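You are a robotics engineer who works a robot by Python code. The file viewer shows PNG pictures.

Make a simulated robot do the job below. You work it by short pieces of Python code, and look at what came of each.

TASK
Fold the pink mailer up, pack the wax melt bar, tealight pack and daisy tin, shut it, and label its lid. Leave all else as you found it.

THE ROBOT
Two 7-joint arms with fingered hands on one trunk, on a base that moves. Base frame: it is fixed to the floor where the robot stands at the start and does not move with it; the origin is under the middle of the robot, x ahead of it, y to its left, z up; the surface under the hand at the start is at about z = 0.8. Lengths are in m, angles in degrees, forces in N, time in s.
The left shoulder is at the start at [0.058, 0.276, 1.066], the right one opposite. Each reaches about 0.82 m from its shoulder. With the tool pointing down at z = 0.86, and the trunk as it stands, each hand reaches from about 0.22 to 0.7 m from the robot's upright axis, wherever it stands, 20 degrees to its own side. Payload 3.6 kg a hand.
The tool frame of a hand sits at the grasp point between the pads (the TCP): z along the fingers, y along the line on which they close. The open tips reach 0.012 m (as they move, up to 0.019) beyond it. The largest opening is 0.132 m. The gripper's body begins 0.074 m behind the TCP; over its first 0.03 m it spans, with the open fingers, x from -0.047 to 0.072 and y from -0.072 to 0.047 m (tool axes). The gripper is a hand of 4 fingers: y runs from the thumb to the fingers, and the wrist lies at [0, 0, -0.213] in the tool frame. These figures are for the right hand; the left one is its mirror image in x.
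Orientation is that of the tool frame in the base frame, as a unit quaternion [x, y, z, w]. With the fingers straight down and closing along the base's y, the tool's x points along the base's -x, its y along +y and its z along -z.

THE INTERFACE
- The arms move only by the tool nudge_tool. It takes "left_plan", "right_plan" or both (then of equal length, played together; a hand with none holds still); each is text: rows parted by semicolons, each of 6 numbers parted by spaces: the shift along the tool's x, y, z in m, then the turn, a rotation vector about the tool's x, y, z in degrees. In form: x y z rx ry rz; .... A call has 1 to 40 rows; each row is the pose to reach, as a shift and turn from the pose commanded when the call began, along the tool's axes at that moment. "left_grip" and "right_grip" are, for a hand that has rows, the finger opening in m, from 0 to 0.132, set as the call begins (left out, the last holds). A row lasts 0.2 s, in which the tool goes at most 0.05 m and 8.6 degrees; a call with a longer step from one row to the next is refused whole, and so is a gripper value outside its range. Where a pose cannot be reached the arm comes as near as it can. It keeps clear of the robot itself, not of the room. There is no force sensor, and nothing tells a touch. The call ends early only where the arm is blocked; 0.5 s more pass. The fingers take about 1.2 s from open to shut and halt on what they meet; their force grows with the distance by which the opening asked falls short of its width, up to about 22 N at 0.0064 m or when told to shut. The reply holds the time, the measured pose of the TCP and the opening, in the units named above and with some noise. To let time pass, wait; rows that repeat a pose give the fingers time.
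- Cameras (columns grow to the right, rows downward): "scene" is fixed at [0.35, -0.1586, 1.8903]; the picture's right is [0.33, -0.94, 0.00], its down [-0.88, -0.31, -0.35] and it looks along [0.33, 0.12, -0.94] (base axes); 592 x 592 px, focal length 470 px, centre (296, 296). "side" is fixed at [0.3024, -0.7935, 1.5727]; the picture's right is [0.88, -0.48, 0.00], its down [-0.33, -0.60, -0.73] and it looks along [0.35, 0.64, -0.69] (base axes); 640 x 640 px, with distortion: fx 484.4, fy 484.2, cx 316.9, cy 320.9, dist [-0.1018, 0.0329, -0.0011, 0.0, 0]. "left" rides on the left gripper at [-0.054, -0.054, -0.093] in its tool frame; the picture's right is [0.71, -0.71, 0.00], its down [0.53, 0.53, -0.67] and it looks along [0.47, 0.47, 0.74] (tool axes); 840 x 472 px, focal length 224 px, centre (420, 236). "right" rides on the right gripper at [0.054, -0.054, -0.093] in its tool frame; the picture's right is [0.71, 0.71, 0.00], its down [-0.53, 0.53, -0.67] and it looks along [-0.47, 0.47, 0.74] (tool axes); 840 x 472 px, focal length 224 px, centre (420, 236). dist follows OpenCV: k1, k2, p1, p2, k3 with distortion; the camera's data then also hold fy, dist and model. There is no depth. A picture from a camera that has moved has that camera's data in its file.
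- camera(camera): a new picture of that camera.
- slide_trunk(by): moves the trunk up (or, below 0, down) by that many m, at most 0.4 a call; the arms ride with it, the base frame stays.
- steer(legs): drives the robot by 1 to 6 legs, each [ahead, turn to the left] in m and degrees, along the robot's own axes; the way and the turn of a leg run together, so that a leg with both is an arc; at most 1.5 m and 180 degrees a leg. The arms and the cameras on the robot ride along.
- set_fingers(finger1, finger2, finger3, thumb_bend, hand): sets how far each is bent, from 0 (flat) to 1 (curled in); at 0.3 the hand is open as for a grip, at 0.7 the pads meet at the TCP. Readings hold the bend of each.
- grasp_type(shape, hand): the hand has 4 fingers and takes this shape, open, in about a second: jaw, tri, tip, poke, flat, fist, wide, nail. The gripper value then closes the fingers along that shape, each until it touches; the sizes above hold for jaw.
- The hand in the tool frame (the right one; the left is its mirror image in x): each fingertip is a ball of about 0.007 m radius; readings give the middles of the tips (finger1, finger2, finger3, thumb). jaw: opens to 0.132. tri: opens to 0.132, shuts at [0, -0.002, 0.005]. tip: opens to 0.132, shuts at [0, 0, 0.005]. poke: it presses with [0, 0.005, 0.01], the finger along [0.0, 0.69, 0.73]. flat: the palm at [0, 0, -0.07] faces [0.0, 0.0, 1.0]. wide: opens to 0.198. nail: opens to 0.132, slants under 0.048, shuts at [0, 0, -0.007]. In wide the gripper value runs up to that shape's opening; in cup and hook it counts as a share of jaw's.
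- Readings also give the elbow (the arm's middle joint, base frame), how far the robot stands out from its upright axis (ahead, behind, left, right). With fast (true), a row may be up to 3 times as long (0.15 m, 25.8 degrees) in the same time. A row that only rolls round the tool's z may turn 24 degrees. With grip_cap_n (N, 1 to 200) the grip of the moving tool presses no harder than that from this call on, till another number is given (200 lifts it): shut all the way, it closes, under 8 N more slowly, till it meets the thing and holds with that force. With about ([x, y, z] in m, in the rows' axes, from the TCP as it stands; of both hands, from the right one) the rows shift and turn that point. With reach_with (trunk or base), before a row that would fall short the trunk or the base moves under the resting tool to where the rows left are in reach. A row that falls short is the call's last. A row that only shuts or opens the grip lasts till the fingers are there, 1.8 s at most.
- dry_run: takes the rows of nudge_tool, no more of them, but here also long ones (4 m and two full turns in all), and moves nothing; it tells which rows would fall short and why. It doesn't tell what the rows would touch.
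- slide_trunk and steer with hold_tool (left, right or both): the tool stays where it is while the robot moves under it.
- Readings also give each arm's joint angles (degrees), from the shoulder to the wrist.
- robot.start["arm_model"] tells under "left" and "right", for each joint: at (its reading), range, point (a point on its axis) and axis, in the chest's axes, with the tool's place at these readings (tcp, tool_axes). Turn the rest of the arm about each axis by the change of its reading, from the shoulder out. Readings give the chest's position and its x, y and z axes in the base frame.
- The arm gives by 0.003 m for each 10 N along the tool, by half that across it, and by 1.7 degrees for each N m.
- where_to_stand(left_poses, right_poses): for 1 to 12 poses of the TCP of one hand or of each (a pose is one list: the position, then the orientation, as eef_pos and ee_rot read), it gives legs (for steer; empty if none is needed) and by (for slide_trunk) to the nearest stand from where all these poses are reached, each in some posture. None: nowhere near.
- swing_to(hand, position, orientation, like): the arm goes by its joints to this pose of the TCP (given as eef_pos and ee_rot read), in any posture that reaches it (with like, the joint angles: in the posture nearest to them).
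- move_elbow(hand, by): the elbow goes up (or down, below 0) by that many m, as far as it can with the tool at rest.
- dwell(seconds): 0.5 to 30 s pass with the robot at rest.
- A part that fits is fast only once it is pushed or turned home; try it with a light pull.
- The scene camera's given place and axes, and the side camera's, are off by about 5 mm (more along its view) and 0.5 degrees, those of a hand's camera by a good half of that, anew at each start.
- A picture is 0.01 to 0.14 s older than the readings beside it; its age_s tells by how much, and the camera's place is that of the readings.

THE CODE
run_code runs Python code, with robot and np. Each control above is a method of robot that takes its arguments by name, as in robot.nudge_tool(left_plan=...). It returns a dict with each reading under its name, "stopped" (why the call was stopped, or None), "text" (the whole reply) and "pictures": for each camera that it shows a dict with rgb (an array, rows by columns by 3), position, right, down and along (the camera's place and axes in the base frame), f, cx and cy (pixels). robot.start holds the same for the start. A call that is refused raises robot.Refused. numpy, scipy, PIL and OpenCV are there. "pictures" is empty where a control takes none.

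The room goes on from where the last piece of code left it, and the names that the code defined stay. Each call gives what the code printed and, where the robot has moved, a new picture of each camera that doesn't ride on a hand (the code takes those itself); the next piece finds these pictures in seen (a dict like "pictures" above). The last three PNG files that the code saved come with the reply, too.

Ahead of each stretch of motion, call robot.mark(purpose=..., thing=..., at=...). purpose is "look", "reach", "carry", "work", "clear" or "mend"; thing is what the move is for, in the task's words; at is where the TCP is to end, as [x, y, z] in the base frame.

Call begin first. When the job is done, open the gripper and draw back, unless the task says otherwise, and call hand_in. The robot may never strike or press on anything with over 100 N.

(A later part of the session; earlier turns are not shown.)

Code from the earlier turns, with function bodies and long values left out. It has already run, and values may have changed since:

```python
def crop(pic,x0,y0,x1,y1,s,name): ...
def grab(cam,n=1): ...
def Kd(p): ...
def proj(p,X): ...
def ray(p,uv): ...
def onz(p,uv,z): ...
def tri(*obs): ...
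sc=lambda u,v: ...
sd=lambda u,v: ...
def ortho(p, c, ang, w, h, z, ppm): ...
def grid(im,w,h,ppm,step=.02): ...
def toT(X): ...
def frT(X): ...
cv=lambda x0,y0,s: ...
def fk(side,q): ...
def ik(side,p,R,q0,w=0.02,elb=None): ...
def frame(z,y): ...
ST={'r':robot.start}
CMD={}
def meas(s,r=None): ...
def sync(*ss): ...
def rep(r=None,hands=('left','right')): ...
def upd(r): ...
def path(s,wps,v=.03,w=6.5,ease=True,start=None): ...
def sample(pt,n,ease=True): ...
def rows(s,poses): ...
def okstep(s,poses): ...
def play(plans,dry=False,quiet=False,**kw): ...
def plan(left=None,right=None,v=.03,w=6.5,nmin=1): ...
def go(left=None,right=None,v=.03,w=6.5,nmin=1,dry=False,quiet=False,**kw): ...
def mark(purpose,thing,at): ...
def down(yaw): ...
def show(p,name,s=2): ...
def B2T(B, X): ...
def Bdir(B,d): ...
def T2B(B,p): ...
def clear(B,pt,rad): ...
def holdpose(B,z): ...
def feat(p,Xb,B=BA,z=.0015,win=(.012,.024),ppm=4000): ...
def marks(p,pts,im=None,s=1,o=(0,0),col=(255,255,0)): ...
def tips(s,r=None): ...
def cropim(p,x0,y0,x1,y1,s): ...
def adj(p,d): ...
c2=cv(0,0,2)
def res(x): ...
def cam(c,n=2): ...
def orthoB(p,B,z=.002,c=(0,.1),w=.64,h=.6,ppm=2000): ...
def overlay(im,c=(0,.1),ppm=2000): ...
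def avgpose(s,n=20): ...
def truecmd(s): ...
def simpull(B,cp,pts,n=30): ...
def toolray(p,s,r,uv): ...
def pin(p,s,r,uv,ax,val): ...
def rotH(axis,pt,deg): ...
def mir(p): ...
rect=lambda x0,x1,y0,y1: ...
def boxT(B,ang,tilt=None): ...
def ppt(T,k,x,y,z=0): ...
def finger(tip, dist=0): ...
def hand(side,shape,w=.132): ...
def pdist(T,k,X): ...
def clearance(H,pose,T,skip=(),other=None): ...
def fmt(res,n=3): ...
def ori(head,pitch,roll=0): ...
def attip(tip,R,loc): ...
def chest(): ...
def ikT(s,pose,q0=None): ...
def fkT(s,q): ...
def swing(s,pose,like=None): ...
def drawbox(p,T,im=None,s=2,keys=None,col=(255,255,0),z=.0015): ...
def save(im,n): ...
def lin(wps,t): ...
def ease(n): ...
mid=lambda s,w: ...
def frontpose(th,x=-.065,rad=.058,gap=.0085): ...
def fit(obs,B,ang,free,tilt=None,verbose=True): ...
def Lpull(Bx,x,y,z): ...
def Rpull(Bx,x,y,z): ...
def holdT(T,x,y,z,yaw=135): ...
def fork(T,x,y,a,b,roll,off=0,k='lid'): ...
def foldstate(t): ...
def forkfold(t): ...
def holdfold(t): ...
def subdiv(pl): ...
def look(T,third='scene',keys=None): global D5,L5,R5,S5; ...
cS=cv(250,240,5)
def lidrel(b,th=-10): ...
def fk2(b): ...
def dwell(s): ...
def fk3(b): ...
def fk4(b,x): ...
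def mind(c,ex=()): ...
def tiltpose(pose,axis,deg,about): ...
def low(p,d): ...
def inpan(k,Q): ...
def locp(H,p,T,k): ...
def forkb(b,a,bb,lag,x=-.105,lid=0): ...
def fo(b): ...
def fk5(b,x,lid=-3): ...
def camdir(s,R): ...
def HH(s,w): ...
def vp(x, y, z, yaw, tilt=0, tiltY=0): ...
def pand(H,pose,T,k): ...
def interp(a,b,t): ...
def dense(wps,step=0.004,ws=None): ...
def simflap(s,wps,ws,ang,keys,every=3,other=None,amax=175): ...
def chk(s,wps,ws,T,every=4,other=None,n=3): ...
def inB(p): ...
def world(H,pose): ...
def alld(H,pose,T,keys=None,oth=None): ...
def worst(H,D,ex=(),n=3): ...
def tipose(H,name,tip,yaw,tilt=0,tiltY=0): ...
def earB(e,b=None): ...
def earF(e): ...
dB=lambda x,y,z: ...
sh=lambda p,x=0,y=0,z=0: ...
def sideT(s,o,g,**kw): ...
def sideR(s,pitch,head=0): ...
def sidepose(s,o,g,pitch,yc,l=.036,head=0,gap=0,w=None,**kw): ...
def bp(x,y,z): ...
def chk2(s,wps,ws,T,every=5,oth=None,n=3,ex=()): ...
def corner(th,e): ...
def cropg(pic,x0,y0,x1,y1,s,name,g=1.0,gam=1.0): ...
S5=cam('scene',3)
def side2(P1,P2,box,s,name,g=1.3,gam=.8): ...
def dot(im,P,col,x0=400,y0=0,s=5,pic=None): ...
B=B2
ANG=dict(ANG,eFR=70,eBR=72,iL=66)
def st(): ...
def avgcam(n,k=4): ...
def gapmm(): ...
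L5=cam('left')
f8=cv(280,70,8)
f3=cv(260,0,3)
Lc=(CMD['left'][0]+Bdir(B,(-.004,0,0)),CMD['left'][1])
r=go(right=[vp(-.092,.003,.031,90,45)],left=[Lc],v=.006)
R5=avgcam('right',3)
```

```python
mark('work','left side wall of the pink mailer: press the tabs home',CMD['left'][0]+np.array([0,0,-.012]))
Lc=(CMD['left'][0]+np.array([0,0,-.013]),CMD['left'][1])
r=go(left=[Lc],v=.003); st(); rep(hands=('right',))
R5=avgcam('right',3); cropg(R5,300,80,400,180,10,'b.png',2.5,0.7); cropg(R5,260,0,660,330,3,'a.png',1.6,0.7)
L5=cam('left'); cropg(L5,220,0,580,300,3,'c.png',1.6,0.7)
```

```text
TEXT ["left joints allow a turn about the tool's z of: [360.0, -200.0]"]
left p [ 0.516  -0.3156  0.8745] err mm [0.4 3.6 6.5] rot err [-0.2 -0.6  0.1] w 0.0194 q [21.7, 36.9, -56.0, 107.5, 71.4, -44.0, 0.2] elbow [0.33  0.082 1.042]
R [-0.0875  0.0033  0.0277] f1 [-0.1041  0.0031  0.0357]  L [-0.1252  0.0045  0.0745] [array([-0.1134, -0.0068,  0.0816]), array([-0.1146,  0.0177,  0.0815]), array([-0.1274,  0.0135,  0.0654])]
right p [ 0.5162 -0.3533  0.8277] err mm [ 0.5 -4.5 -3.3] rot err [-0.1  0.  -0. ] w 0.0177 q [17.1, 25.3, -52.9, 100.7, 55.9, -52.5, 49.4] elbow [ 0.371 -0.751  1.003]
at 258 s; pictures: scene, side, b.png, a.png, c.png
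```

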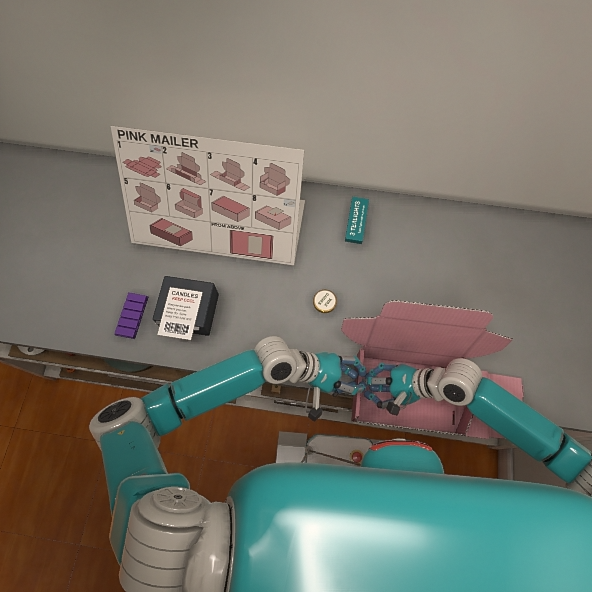

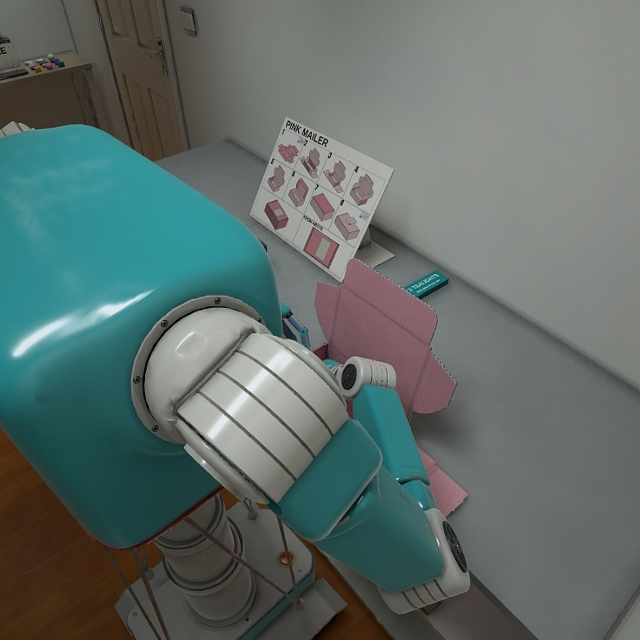

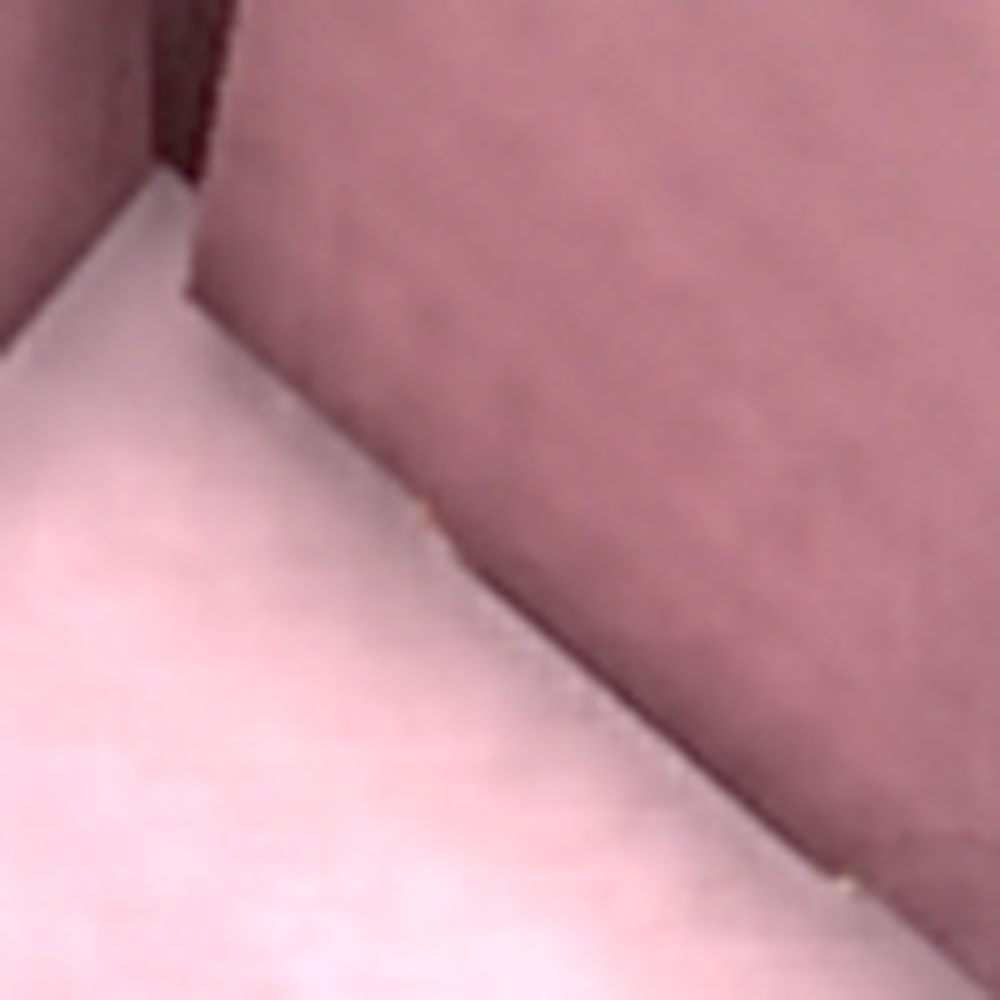

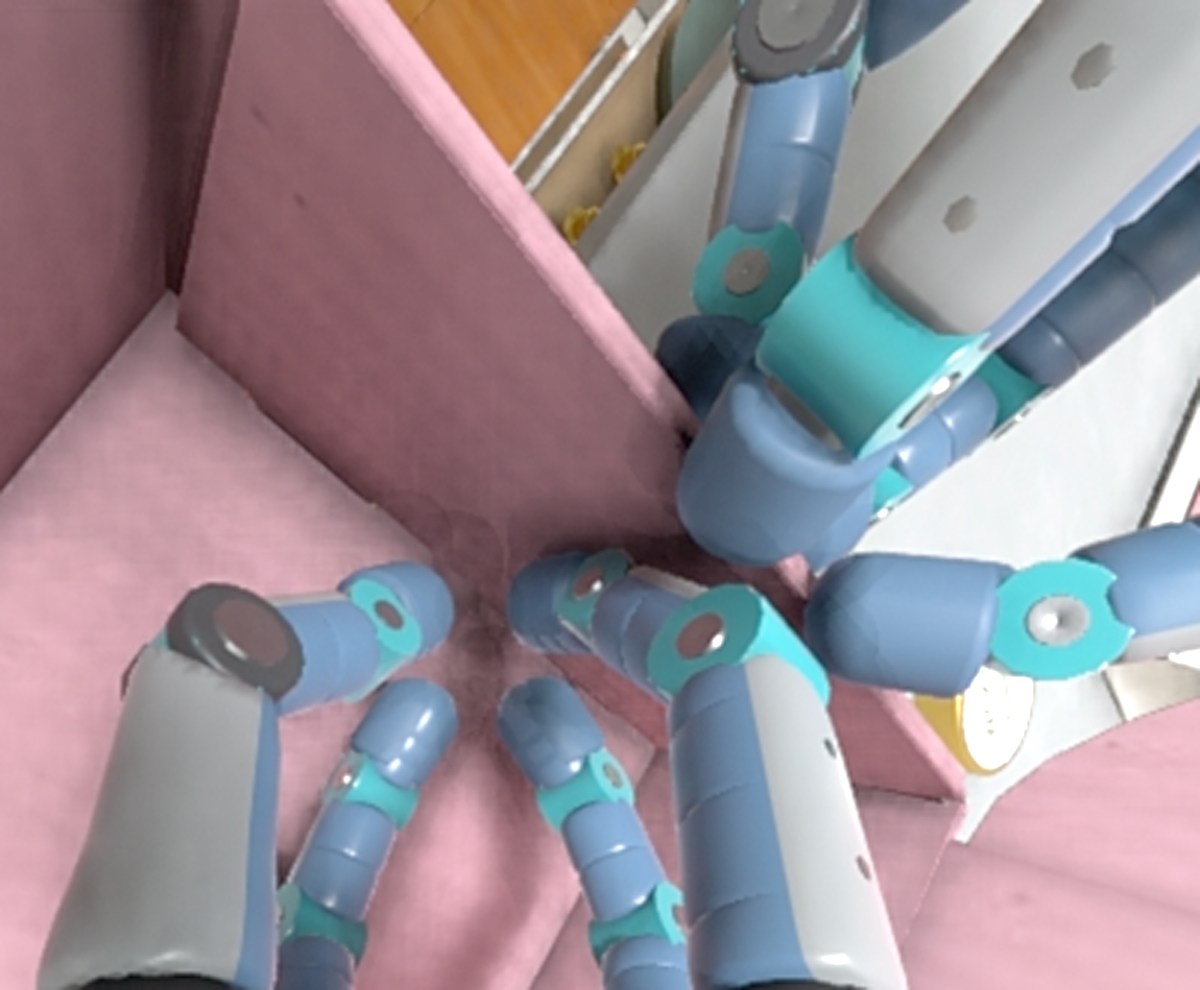

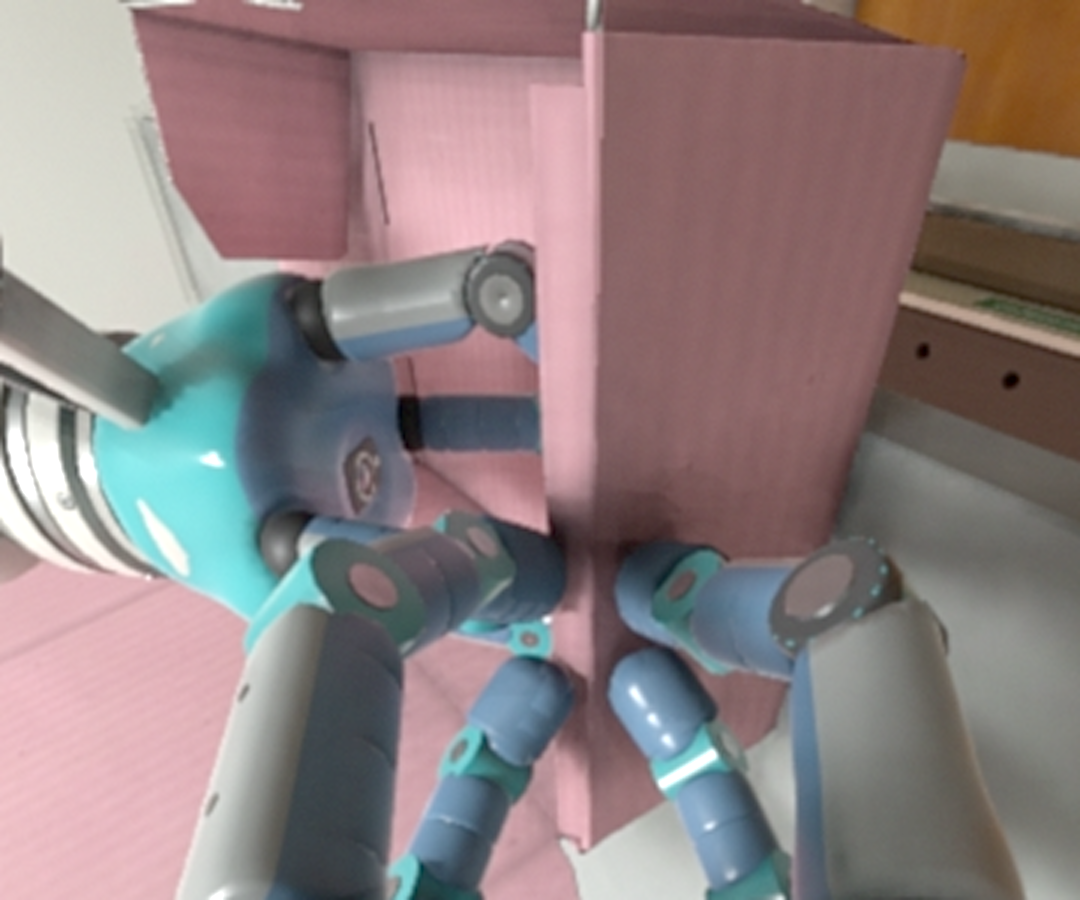

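```python
Lc=(CMD['left'][0]+np.array([0,0,-.006])+Bdir(B,(.001,0,0)),CMD['left'][1])
r=go(left=[Lc],right=[vp(-.0945,.003,.030,90,45)],v=.002); st()
R5=avgcam('right',3); cropg(R5,300,80,400,180,10,'b.png',2.5,0.7); cropg(R5,260,0,660,330,3,'a.png',1.6,0.7)
L5=cam('left'); cropg(L5,220,0,580,300,3,'c.png',1.6,0.7)
```

```text
TEXT ["left joints allow a turn about the tool's z of: [360.0, -200.0]", "right joints allow a turn about the tool's z of: [150.0, -360.0]"]
left p [ 0.5159 -0.3157  0.8738] err mm [ 0.2  4.5 11.8] rot err [-0.5 -0.7 -0.2] w 0.0193 q [21.8, 36.7, -56.0, 106.9, 72.2, -43.7, -0.9] elbow [0.33  0.082 1.042]
right p [ 0.515  -0.3513  0.8276] err mm [-0.6 -5.  -2.4] rot err [ 0.3  0.1 -0.2] w 0.0179 q [17.1, 25.1, -52.8, 100.6, 55.8, -52.3, 49.5] elbow [ 0.368 -0.747  1.007]
R [-0.0895  0.0022  0.0276] f1 [-0.1033  0.0017  0.034 ]  L [-0.1251  0.0044  0.0738] [array([-0.112 , -0.0082,  0.0801]), array([-0.1145,  0.0175,  0.0809]), array([-0.1293,  0.0168,  0.0611])]
at 259 s; pictures: scene, side, b.png, a.png, c.png
```

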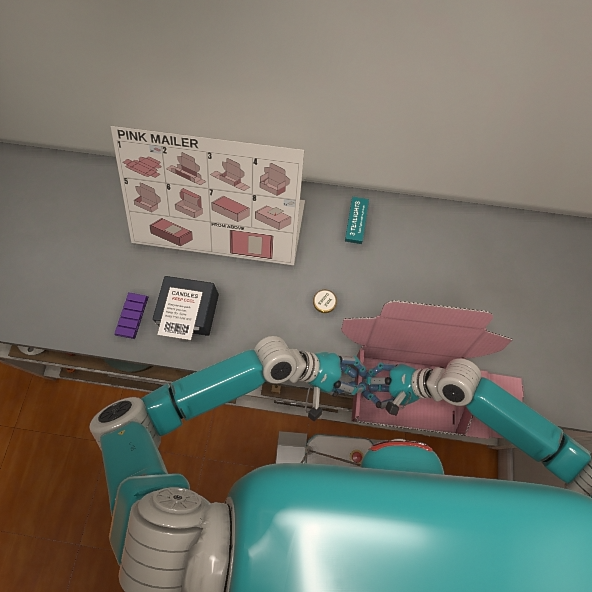

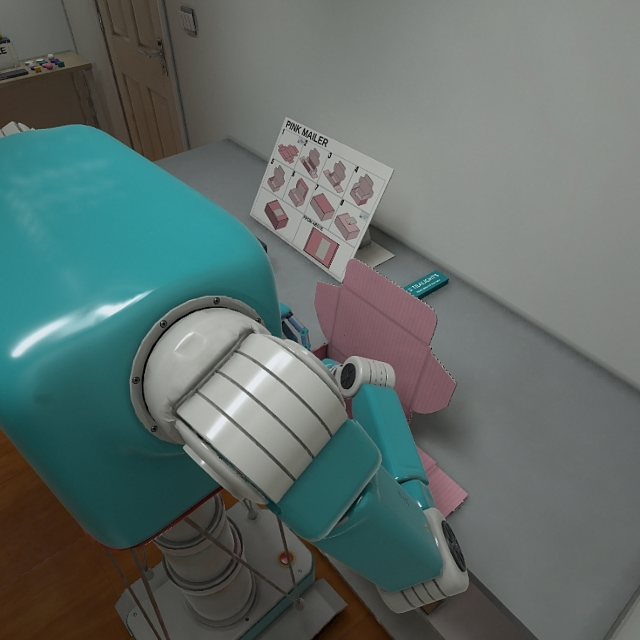

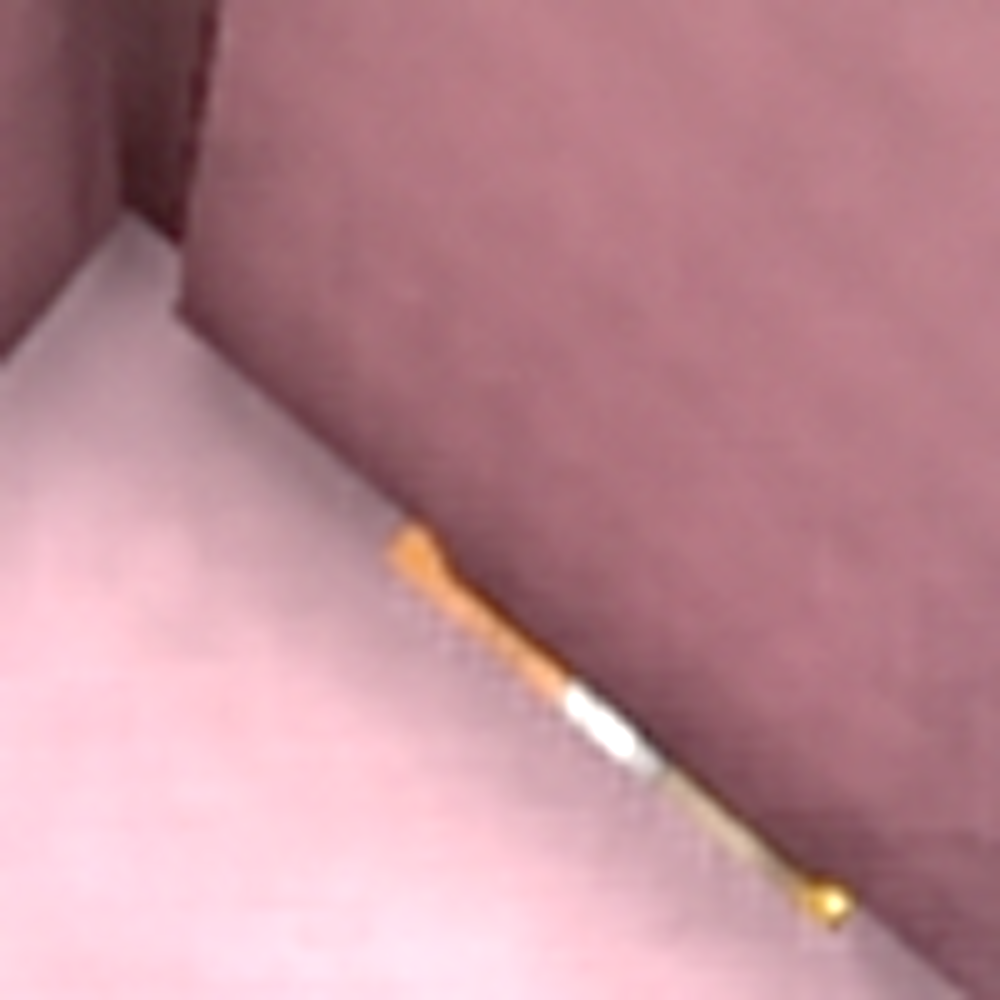

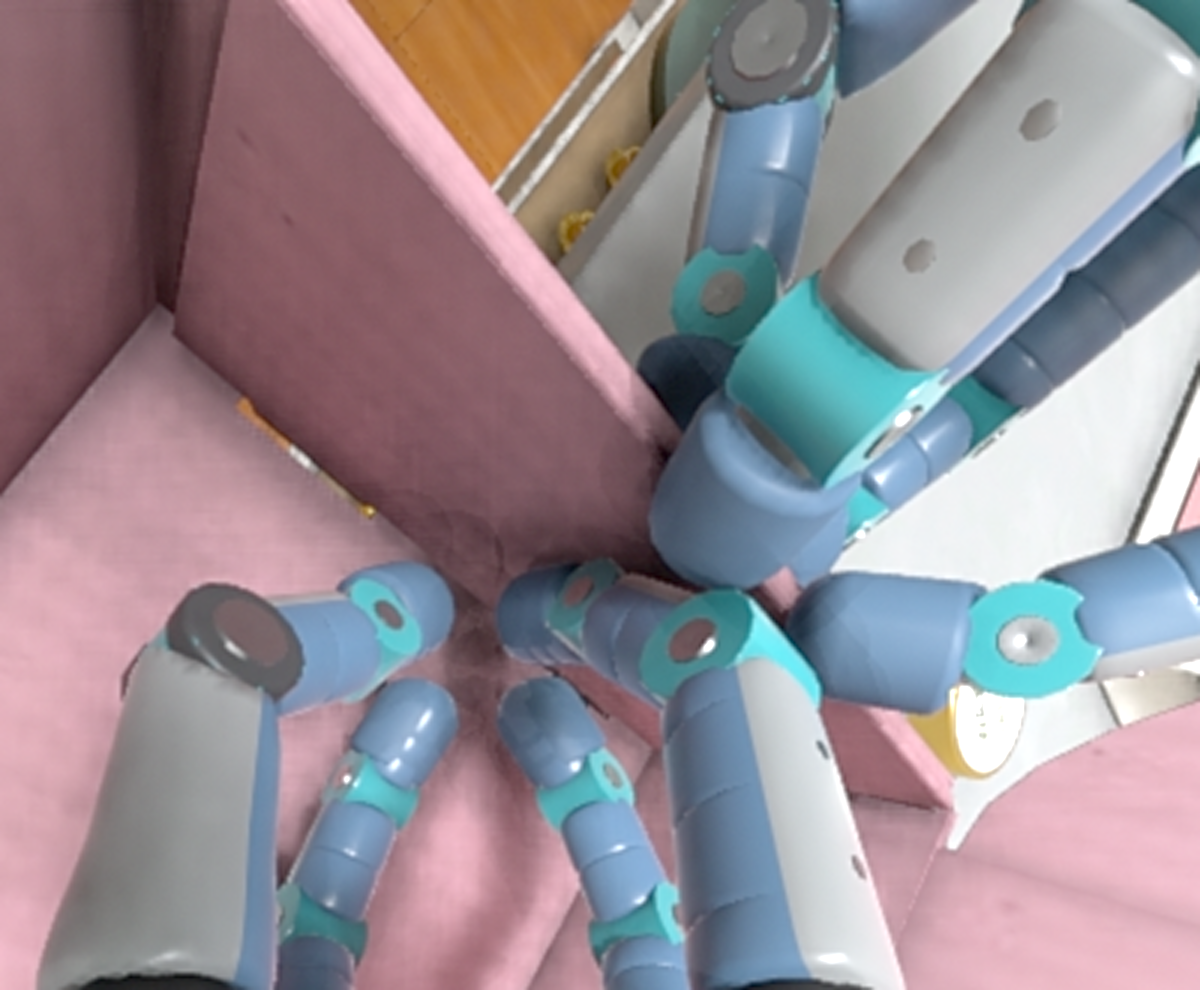

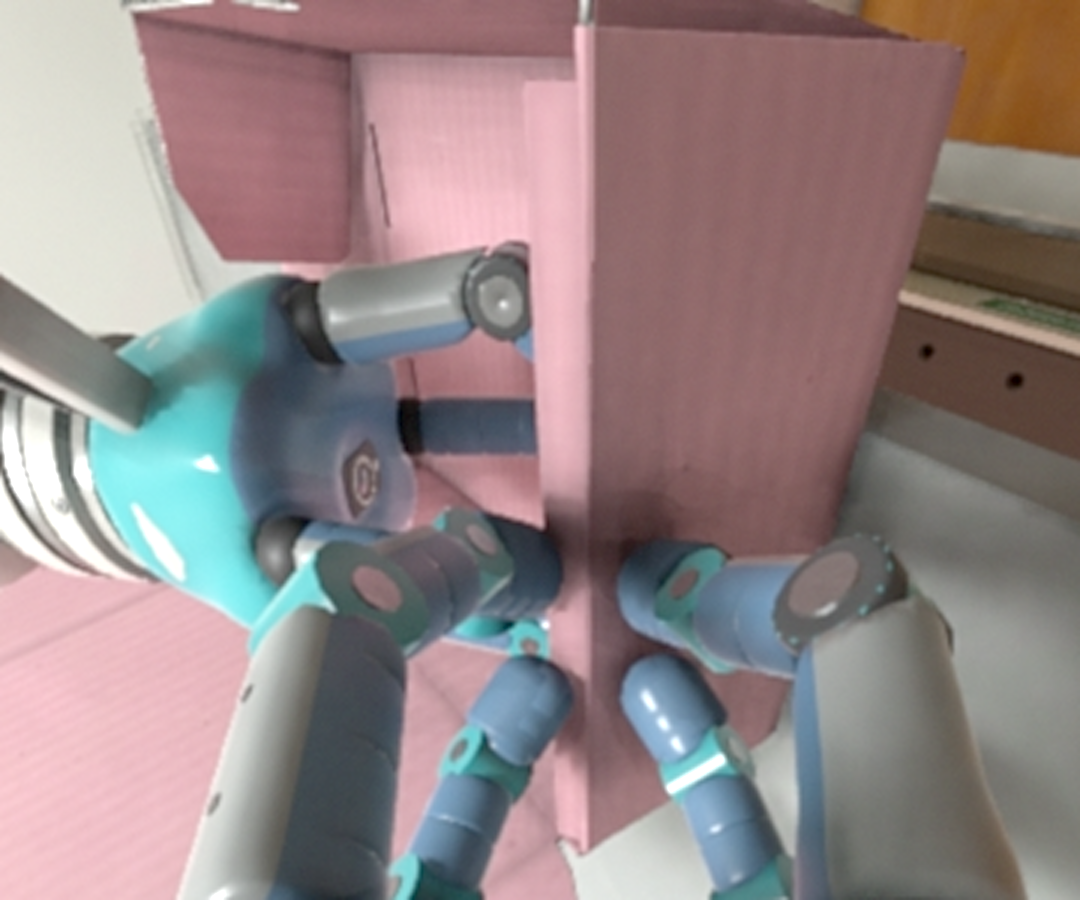

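```python
mark('clear','left side wall of the pink mailer',vp(-.078,.003,.032,90,45)[0])
L0=CMD['left']; La=(L0[0]+Bdir(B,(-.006,0,0))+np.array([0,0,.004]),L0[1]); Lb=(L0[0]+Bdir(B,(-.009,0,0))+np.array([0,0,.023]),L0[1])
Ra=vp(-.078,.003,.032,90,45)
r=play({'left':[L0,interp(L0,La,.5),La,interp(La,Lb,.33),interp(La,Lb,.67),Lb],'right':[L0 and CMD['right'],interp(CMD['right'],Ra,.5),Ra,Ra,Ra,Ra]}); st()
R5=avgcam('right',3); cropg(R5,310,60,410,160,10,'b.png',2.5,0.7); cropg(R5,260,0,660,330,3,'a.png',1.6,0.7)
L5=cam('left'); cropg(L5,220,0,580,300,3,'c.png',1.6,0.7)
```

```text
TEXT ["left joints allow a turn about the tool's z of: [360.0, -200.0]", "right joints allow a turn about the tool's z of: [150.0, -360.0]"]
left p [ 0.5155 -0.313   0.8847] err mm [ 0.1 -1.8 -0.3] rot err [ 0.1  0.1 -0.2] w 0.0179 q [22.1, 37.9, -55.5, 109.6, 71.4, -45.2, 2.0] elbow [0.332 0.088 1.049]
right p [ 0.5173 -0.3631  0.8314] err mm [ 1.1 -0.2 -0.6] rot err [ 0.2 -0.1 -0. ] w 0.0186 q [16.7, 27.0, -52.3, 102.1, 57.0, -52.6, 48.8] elbow [ 0.368 -0.756  1.01 ]
R [-0.0777  0.0041  0.0314] f1 [-0.0934  0.0041  0.0396]  L [-0.1278  0.0041  0.0847] [array([-0.1222, -0.0021,  0.0892]), array([-0.1186,  0.013 ,  0.0887]), array([-0.1311,  0.0151,  0.0726])]
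at 261 s; pictures: scene, side, b.png, a.png, c.png
```

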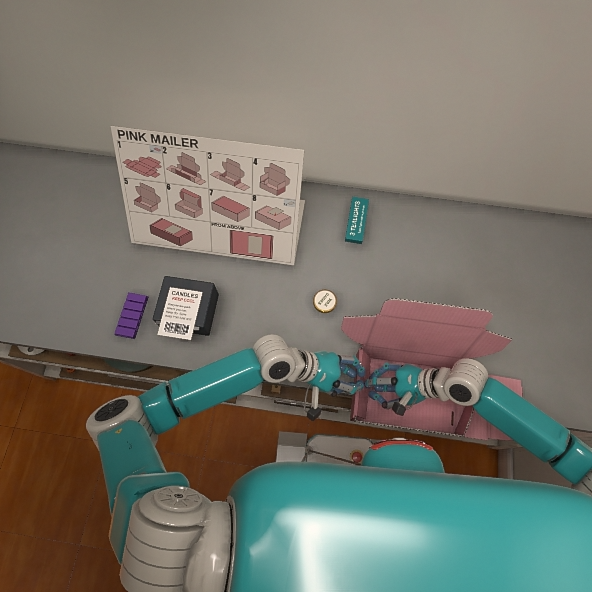

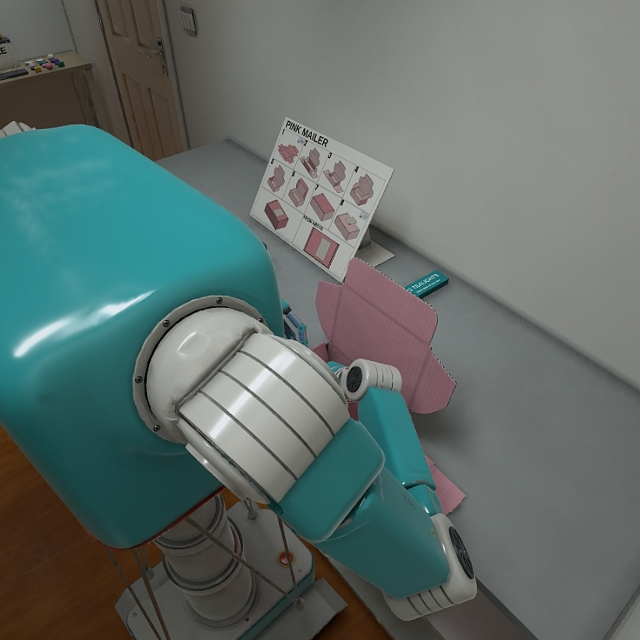

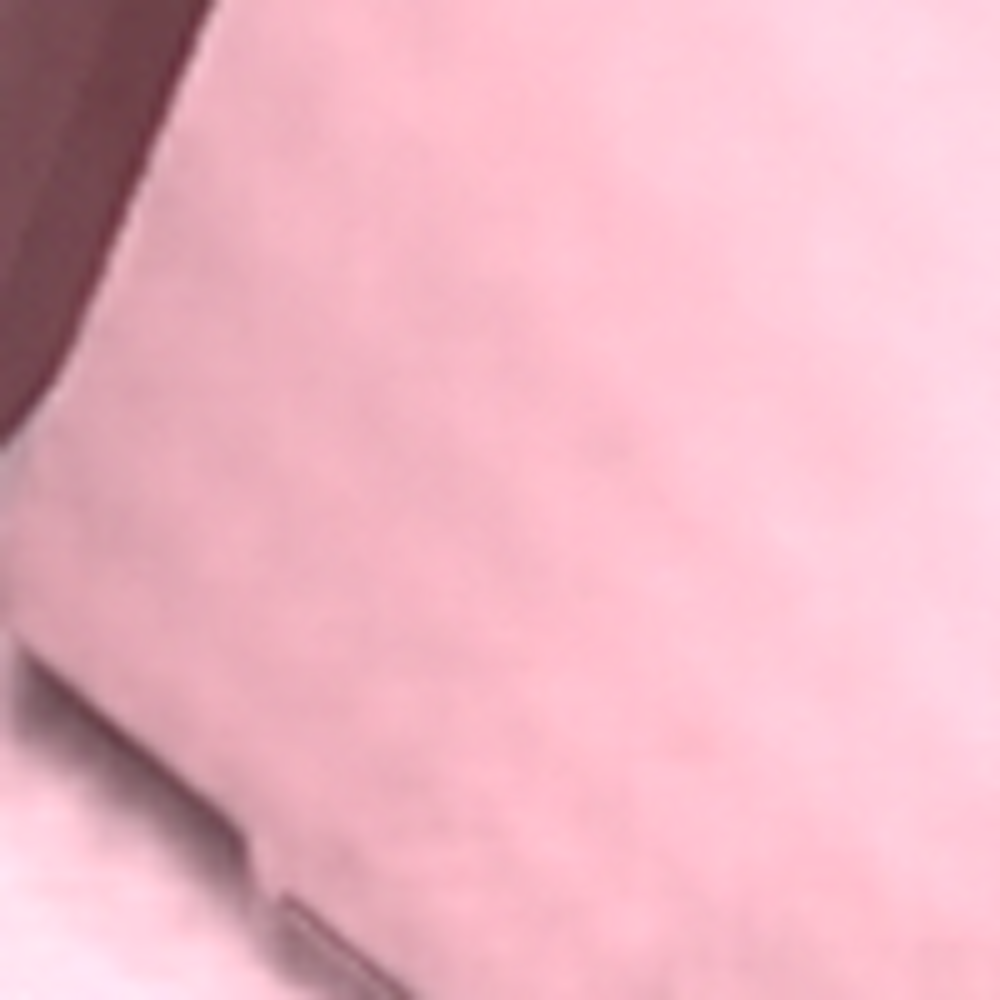

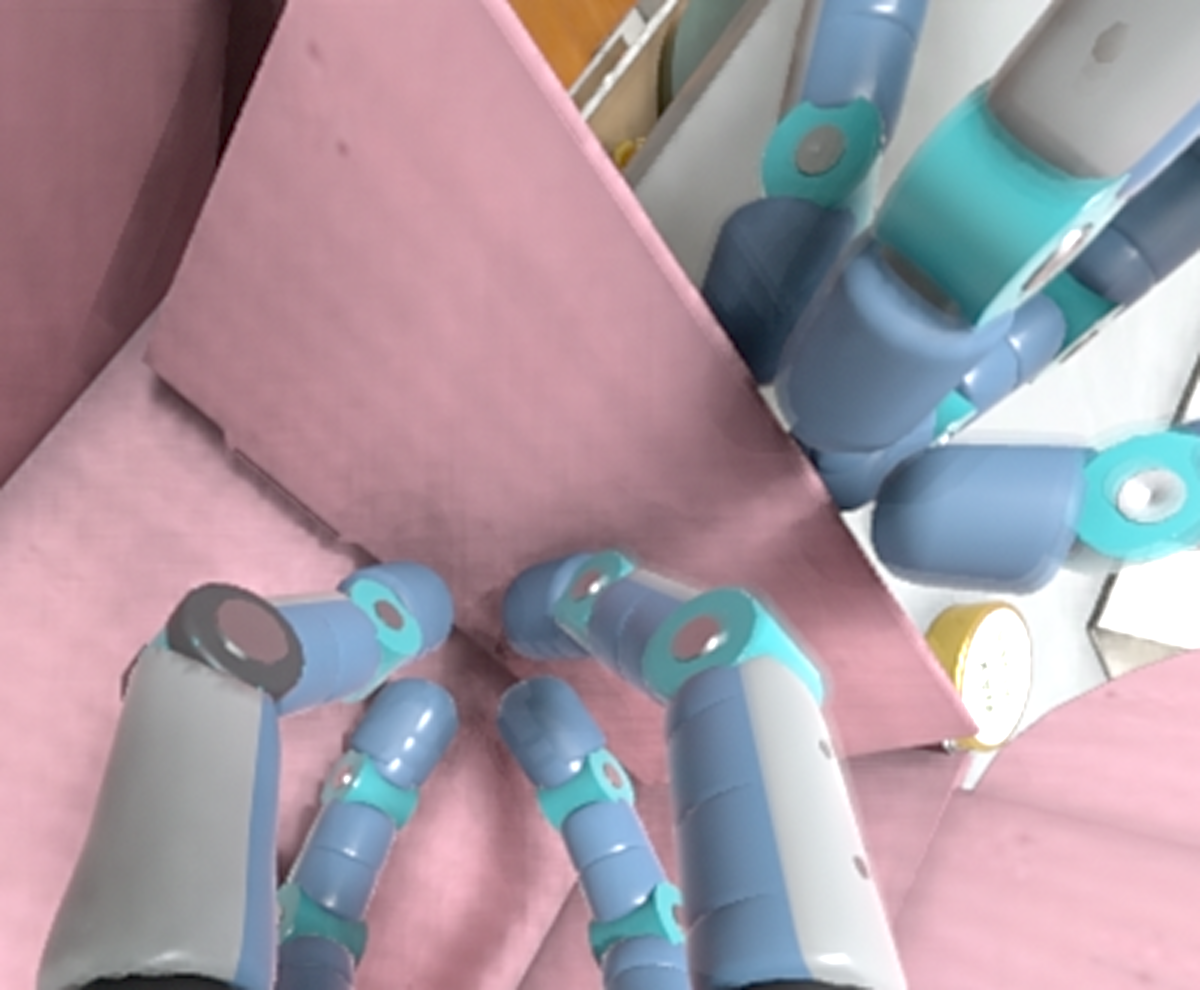

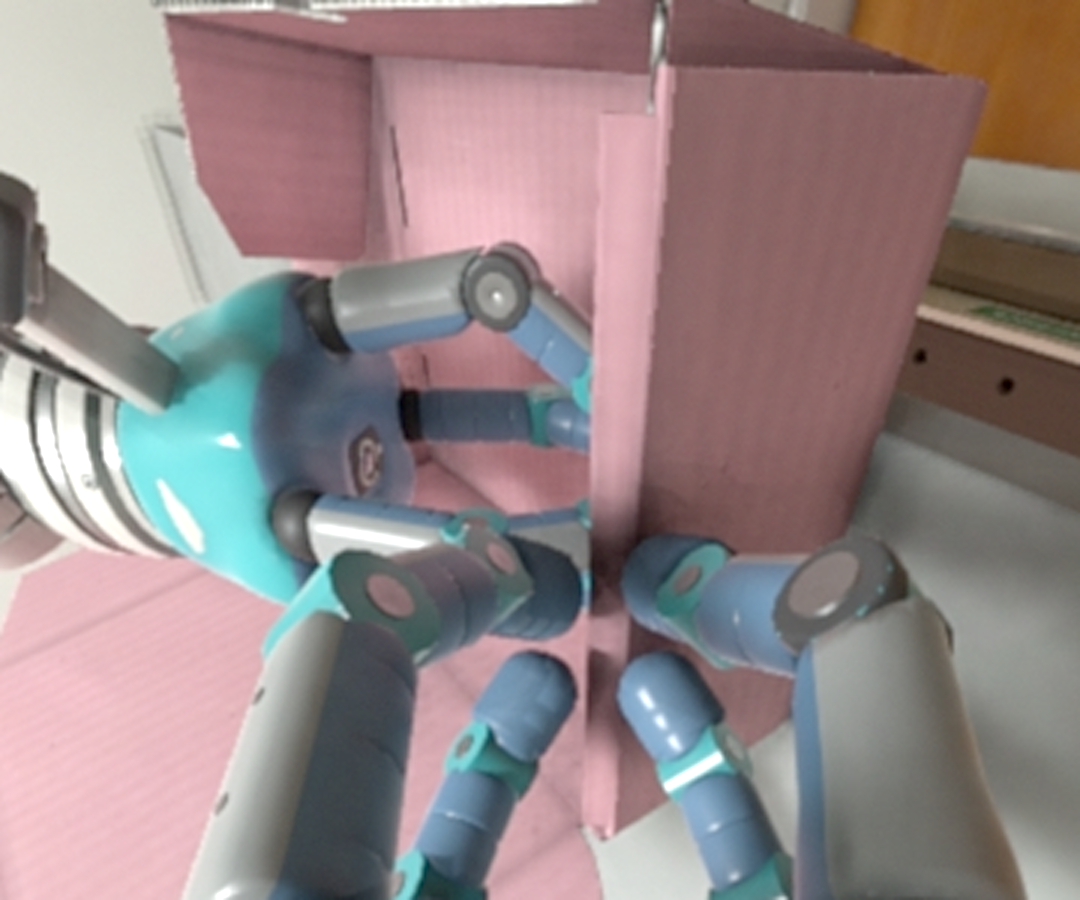

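```python
T=boxT(B,dict(ANG,sL=55,iL=105,oL=86)); look(T,keys=['base','f','b','oL','lid','iR','eFR','eBR'])
cropg(R5,0,0,840,472,2,'a.png',1.4,0.8)
```

```text
at 261 s; pictures: b.png, c.png, a.png
```

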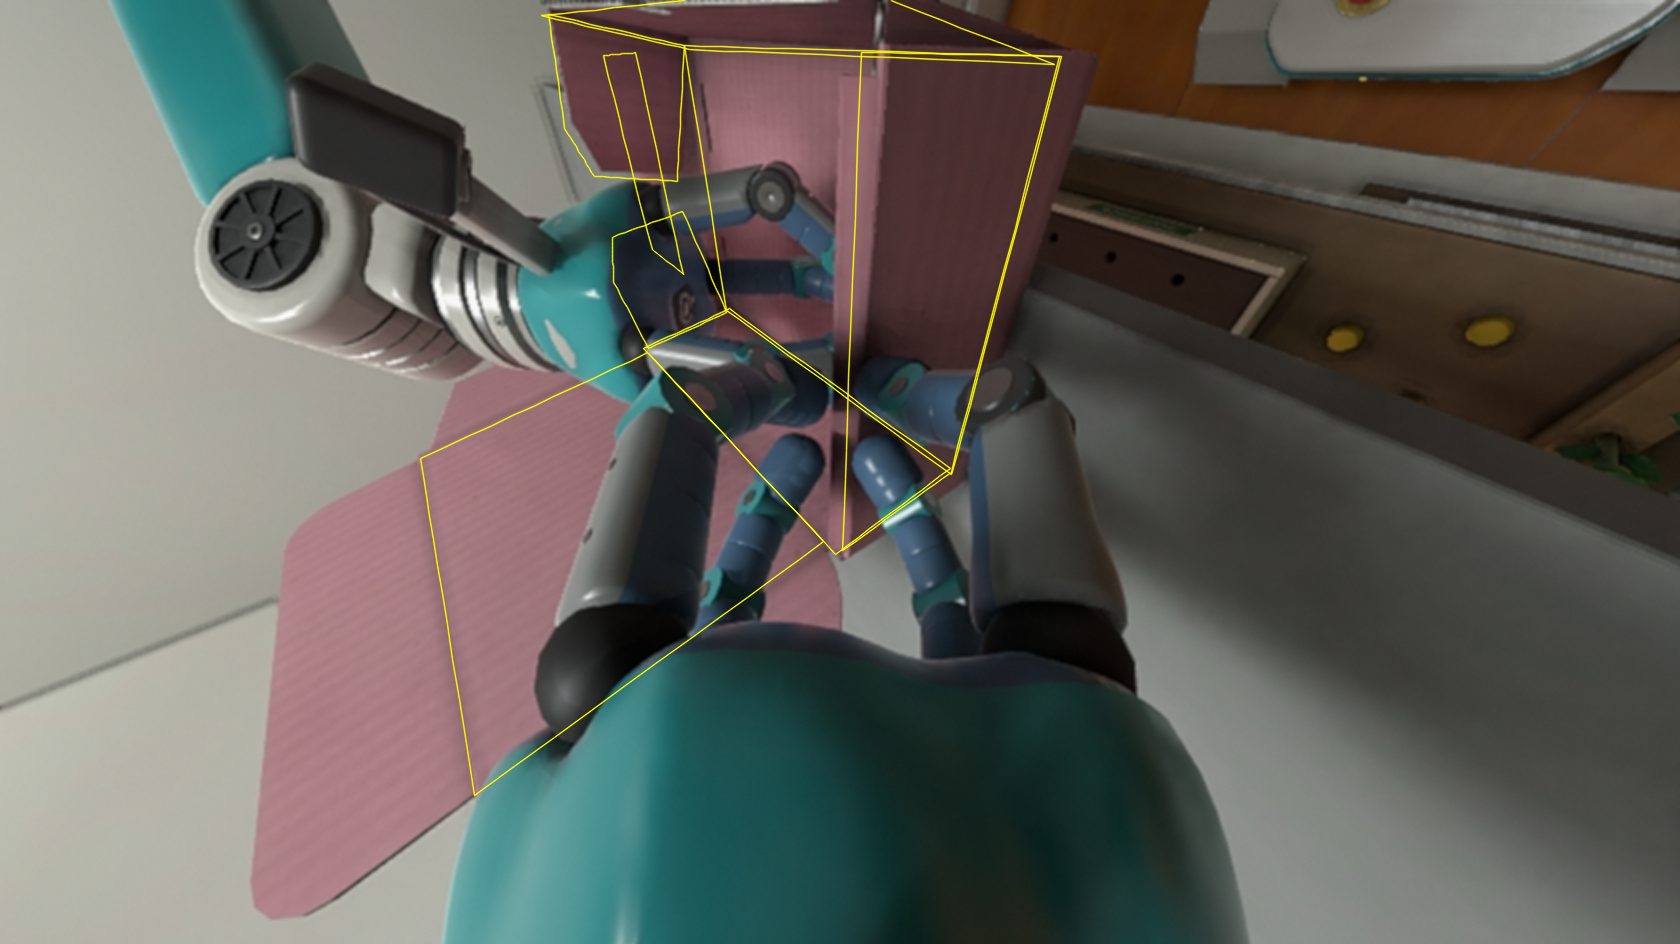

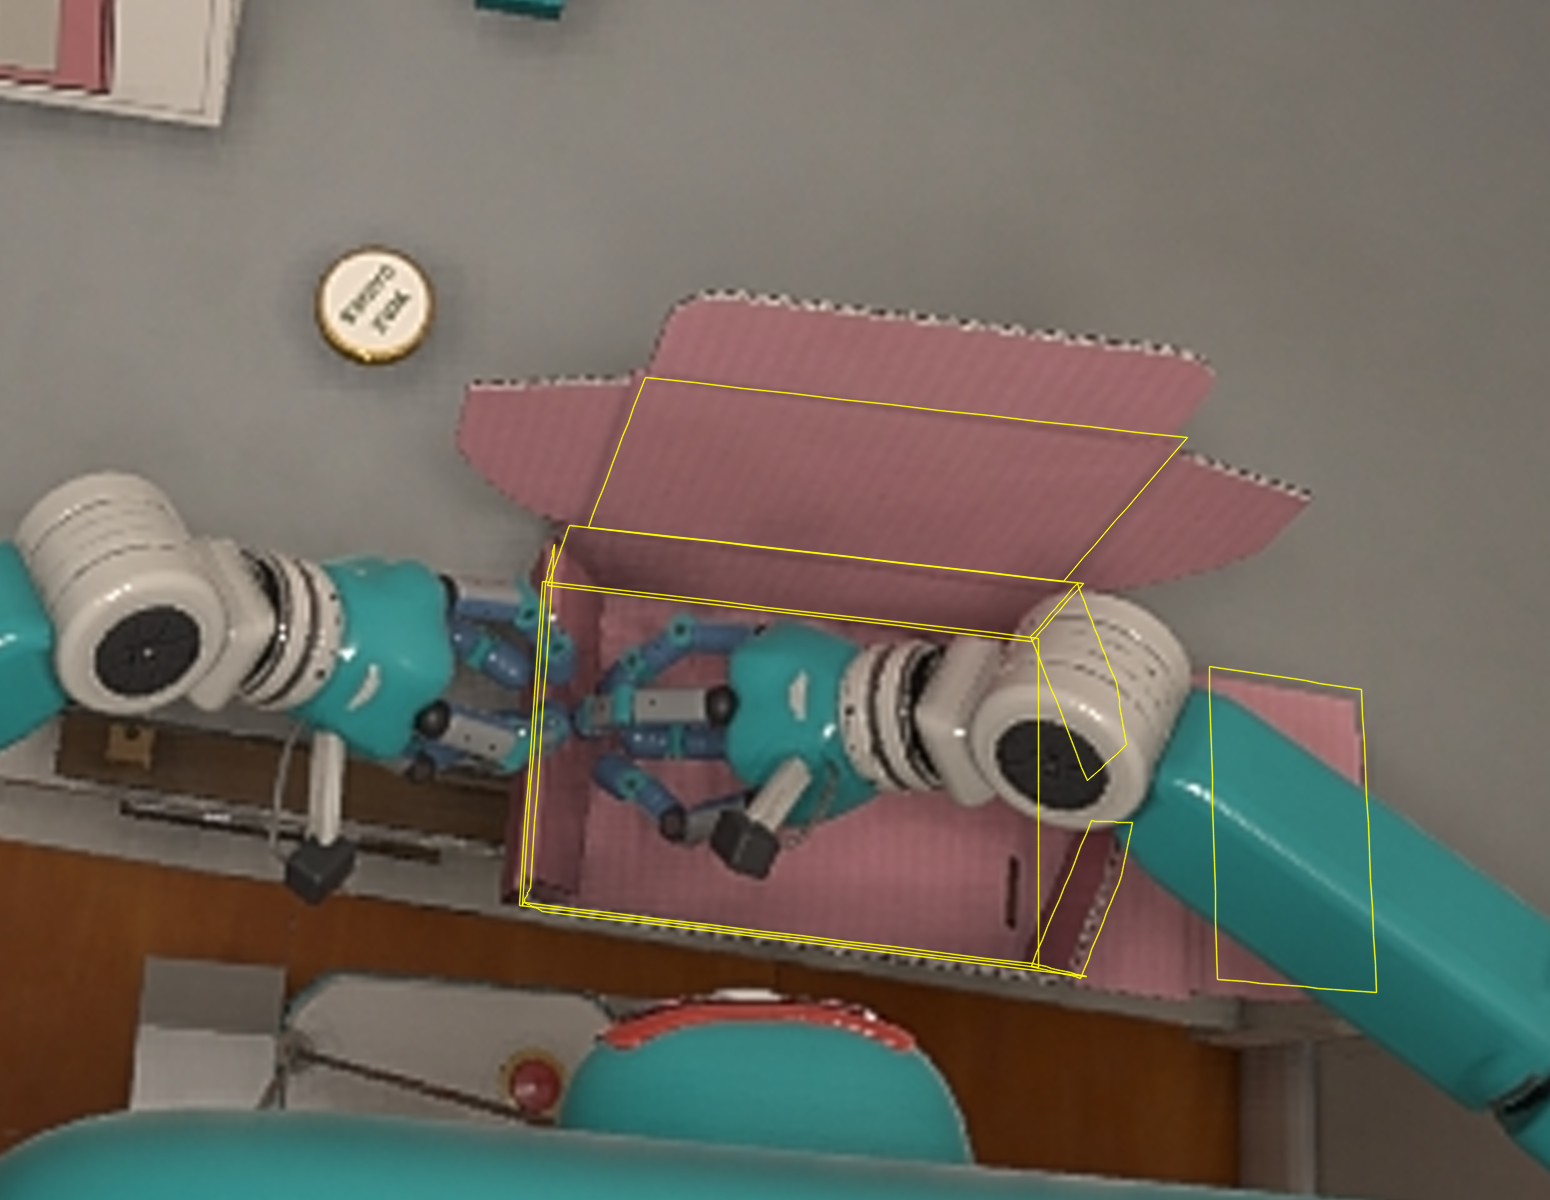

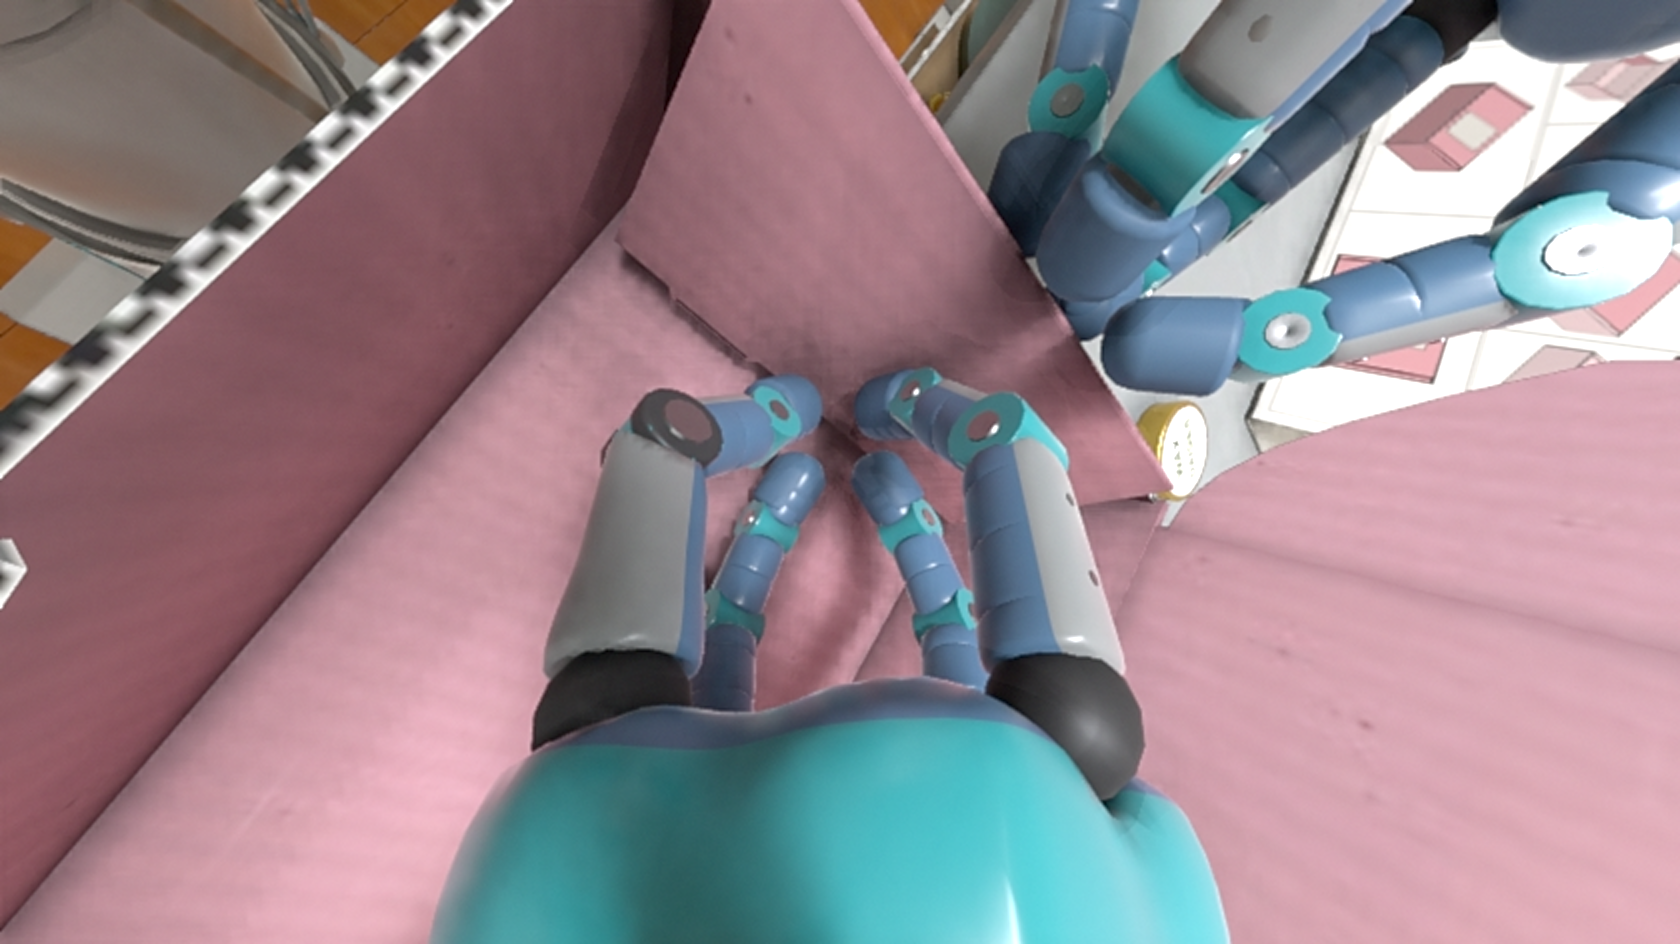

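```python
obs=[(L5,'oL',(-.115,-.0739),c2(1094,54)),(S5,'base',(.108,-.039-.0155),cS(1011,927)),(S5,'base',(.108,-.039+.0155),cS(1014,857)),(S5,'iR',(.2626,.0674),cS(1356,701)),(S5,'oR',(.1863,-.0739),cS(1189,998)),
     (R5,'base',((-.1,-.0735),(.05,-.0735)),c2(400,437)),(R5,'f',((-.1,-.1447),(.05,-.1447)),c2(300,165)),(R5,'b',(-.1125,.1447),c2(1166,524)),(L5,'oL',(-.1863,-.0739),c2(884,46)),(R5,'sL',(-.1932,.0699),c2(1168,489)),
     (S5,'tuck',((-.08,.357),(.08,.357)),cS(950,322)),(S5,'eFR',((.1125,-.1417),(.1586,-.1407)),cS(1097,915)),(R5,'iL',(-.2626,-.0674),c2(618,240))]
B2,A2=fit(obs,B,dict(ANG,sL=55,iL=105,oL=88),['u','v','h','f','b','lid','oL','sL','iL','eFR'])
B=B2; ANG=A2; st(); print(inB(CMD['left'][0]))
```

```text
{'u': np.float64(513.8), 'v': np.float64(-437.0), 'h': np.float64(1.0), 'f': np.float64(83.0), 'b': np.float64(70.0), 'lid': np.float64(13.8), 'oL': np.float64(88.1), 'sL': np.float64(54.2), 'iL': np.float64(104.8), 'eFR': np.float64(70.5)} res [-2.5 -0.2 -0.2  0.3 -0.8  0.1 -0.5  0.8 -0.1 -0.1  2.6  0.   0.2  0.  -1.8  0.6 -0.6 -1.5 -0.  -0.  -0.1 -0.1]
R [-0.0739  0.0047  0.0314] f1 [-0.0896  0.0045  0.0396]  L [-0.124   0.0038  0.0847] [array([-0.1183, -0.0023,  0.0892]), array([-0.1149,  0.0129,  0.0887]), array([-0.1275,  0.0148,  0.0726])]
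[-0.1258  0.0037  0.085 ]
at 261 s; pictures: none, as the robot has not moved
```

```python
ANG=dict(ANG,b=81,lid=0)
d=np.array([0,.07,0])
L0=CMD['left']; R0=CMD['right']
Lm=(L0[0]+Bdir(B,(.002,0,0))+np.array([0,0,-.004]),L0[1])
mark('carry','pink mailer: slide left for elbow room',R0[0]+d)
ts=[0,.06,.2,.4,.6,.8,.94,1]
r=play({'left':[(Lm[0]+d*t,Lm[1]) for t in ts],'right':[(R0[0]+d*t,R0[1]) for t in ts]})
B=B+np.array([0,.07,0]); st()
T=boxT(B,ANG); look(T,keys=['base','f','b','oL','lid','iR','eFR','eBR','iL'])
```

```text
TEXT ["left joints allow a turn about the tool's z of: [160.0, -210.0]", "right joints allow a turn about the tool's z of: [130.0, -360.0]"]
left p [ 0.5142 -0.2444  0.8809] err mm [-1.2 -1.2 -0.1] rot err [0.1 0.  0. ] w 0.0188 q [18.7, 47.3, -51.7, 109.9, 84.3, -44.4, -10.8] elbow [0.312 0.129 1.075]
right p [ 0.5177 -0.2935  0.8314] err mm [ 1.5 -0.7 -0.6] rot err [-0.   0.1  0.2] w 0.0178 q [20.3, 16.2, -54.9, 94.7, 50.3, -53.3, 53.6] elbow [ 0.381 -0.697  1.   ]
R [-0.0735  0.0051  0.0314] f1 [-0.0892  0.0055  0.0379]  L [-0.1226  0.0024  0.0809] [array([-0.1116, -0.0076,  0.0854]), array([-0.1121,  0.0138,  0.0867]), array([-0.1261,  0.0134,  0.0688])]
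at 264 s; pictures: scene, side, a.png, b.png, c.png
```

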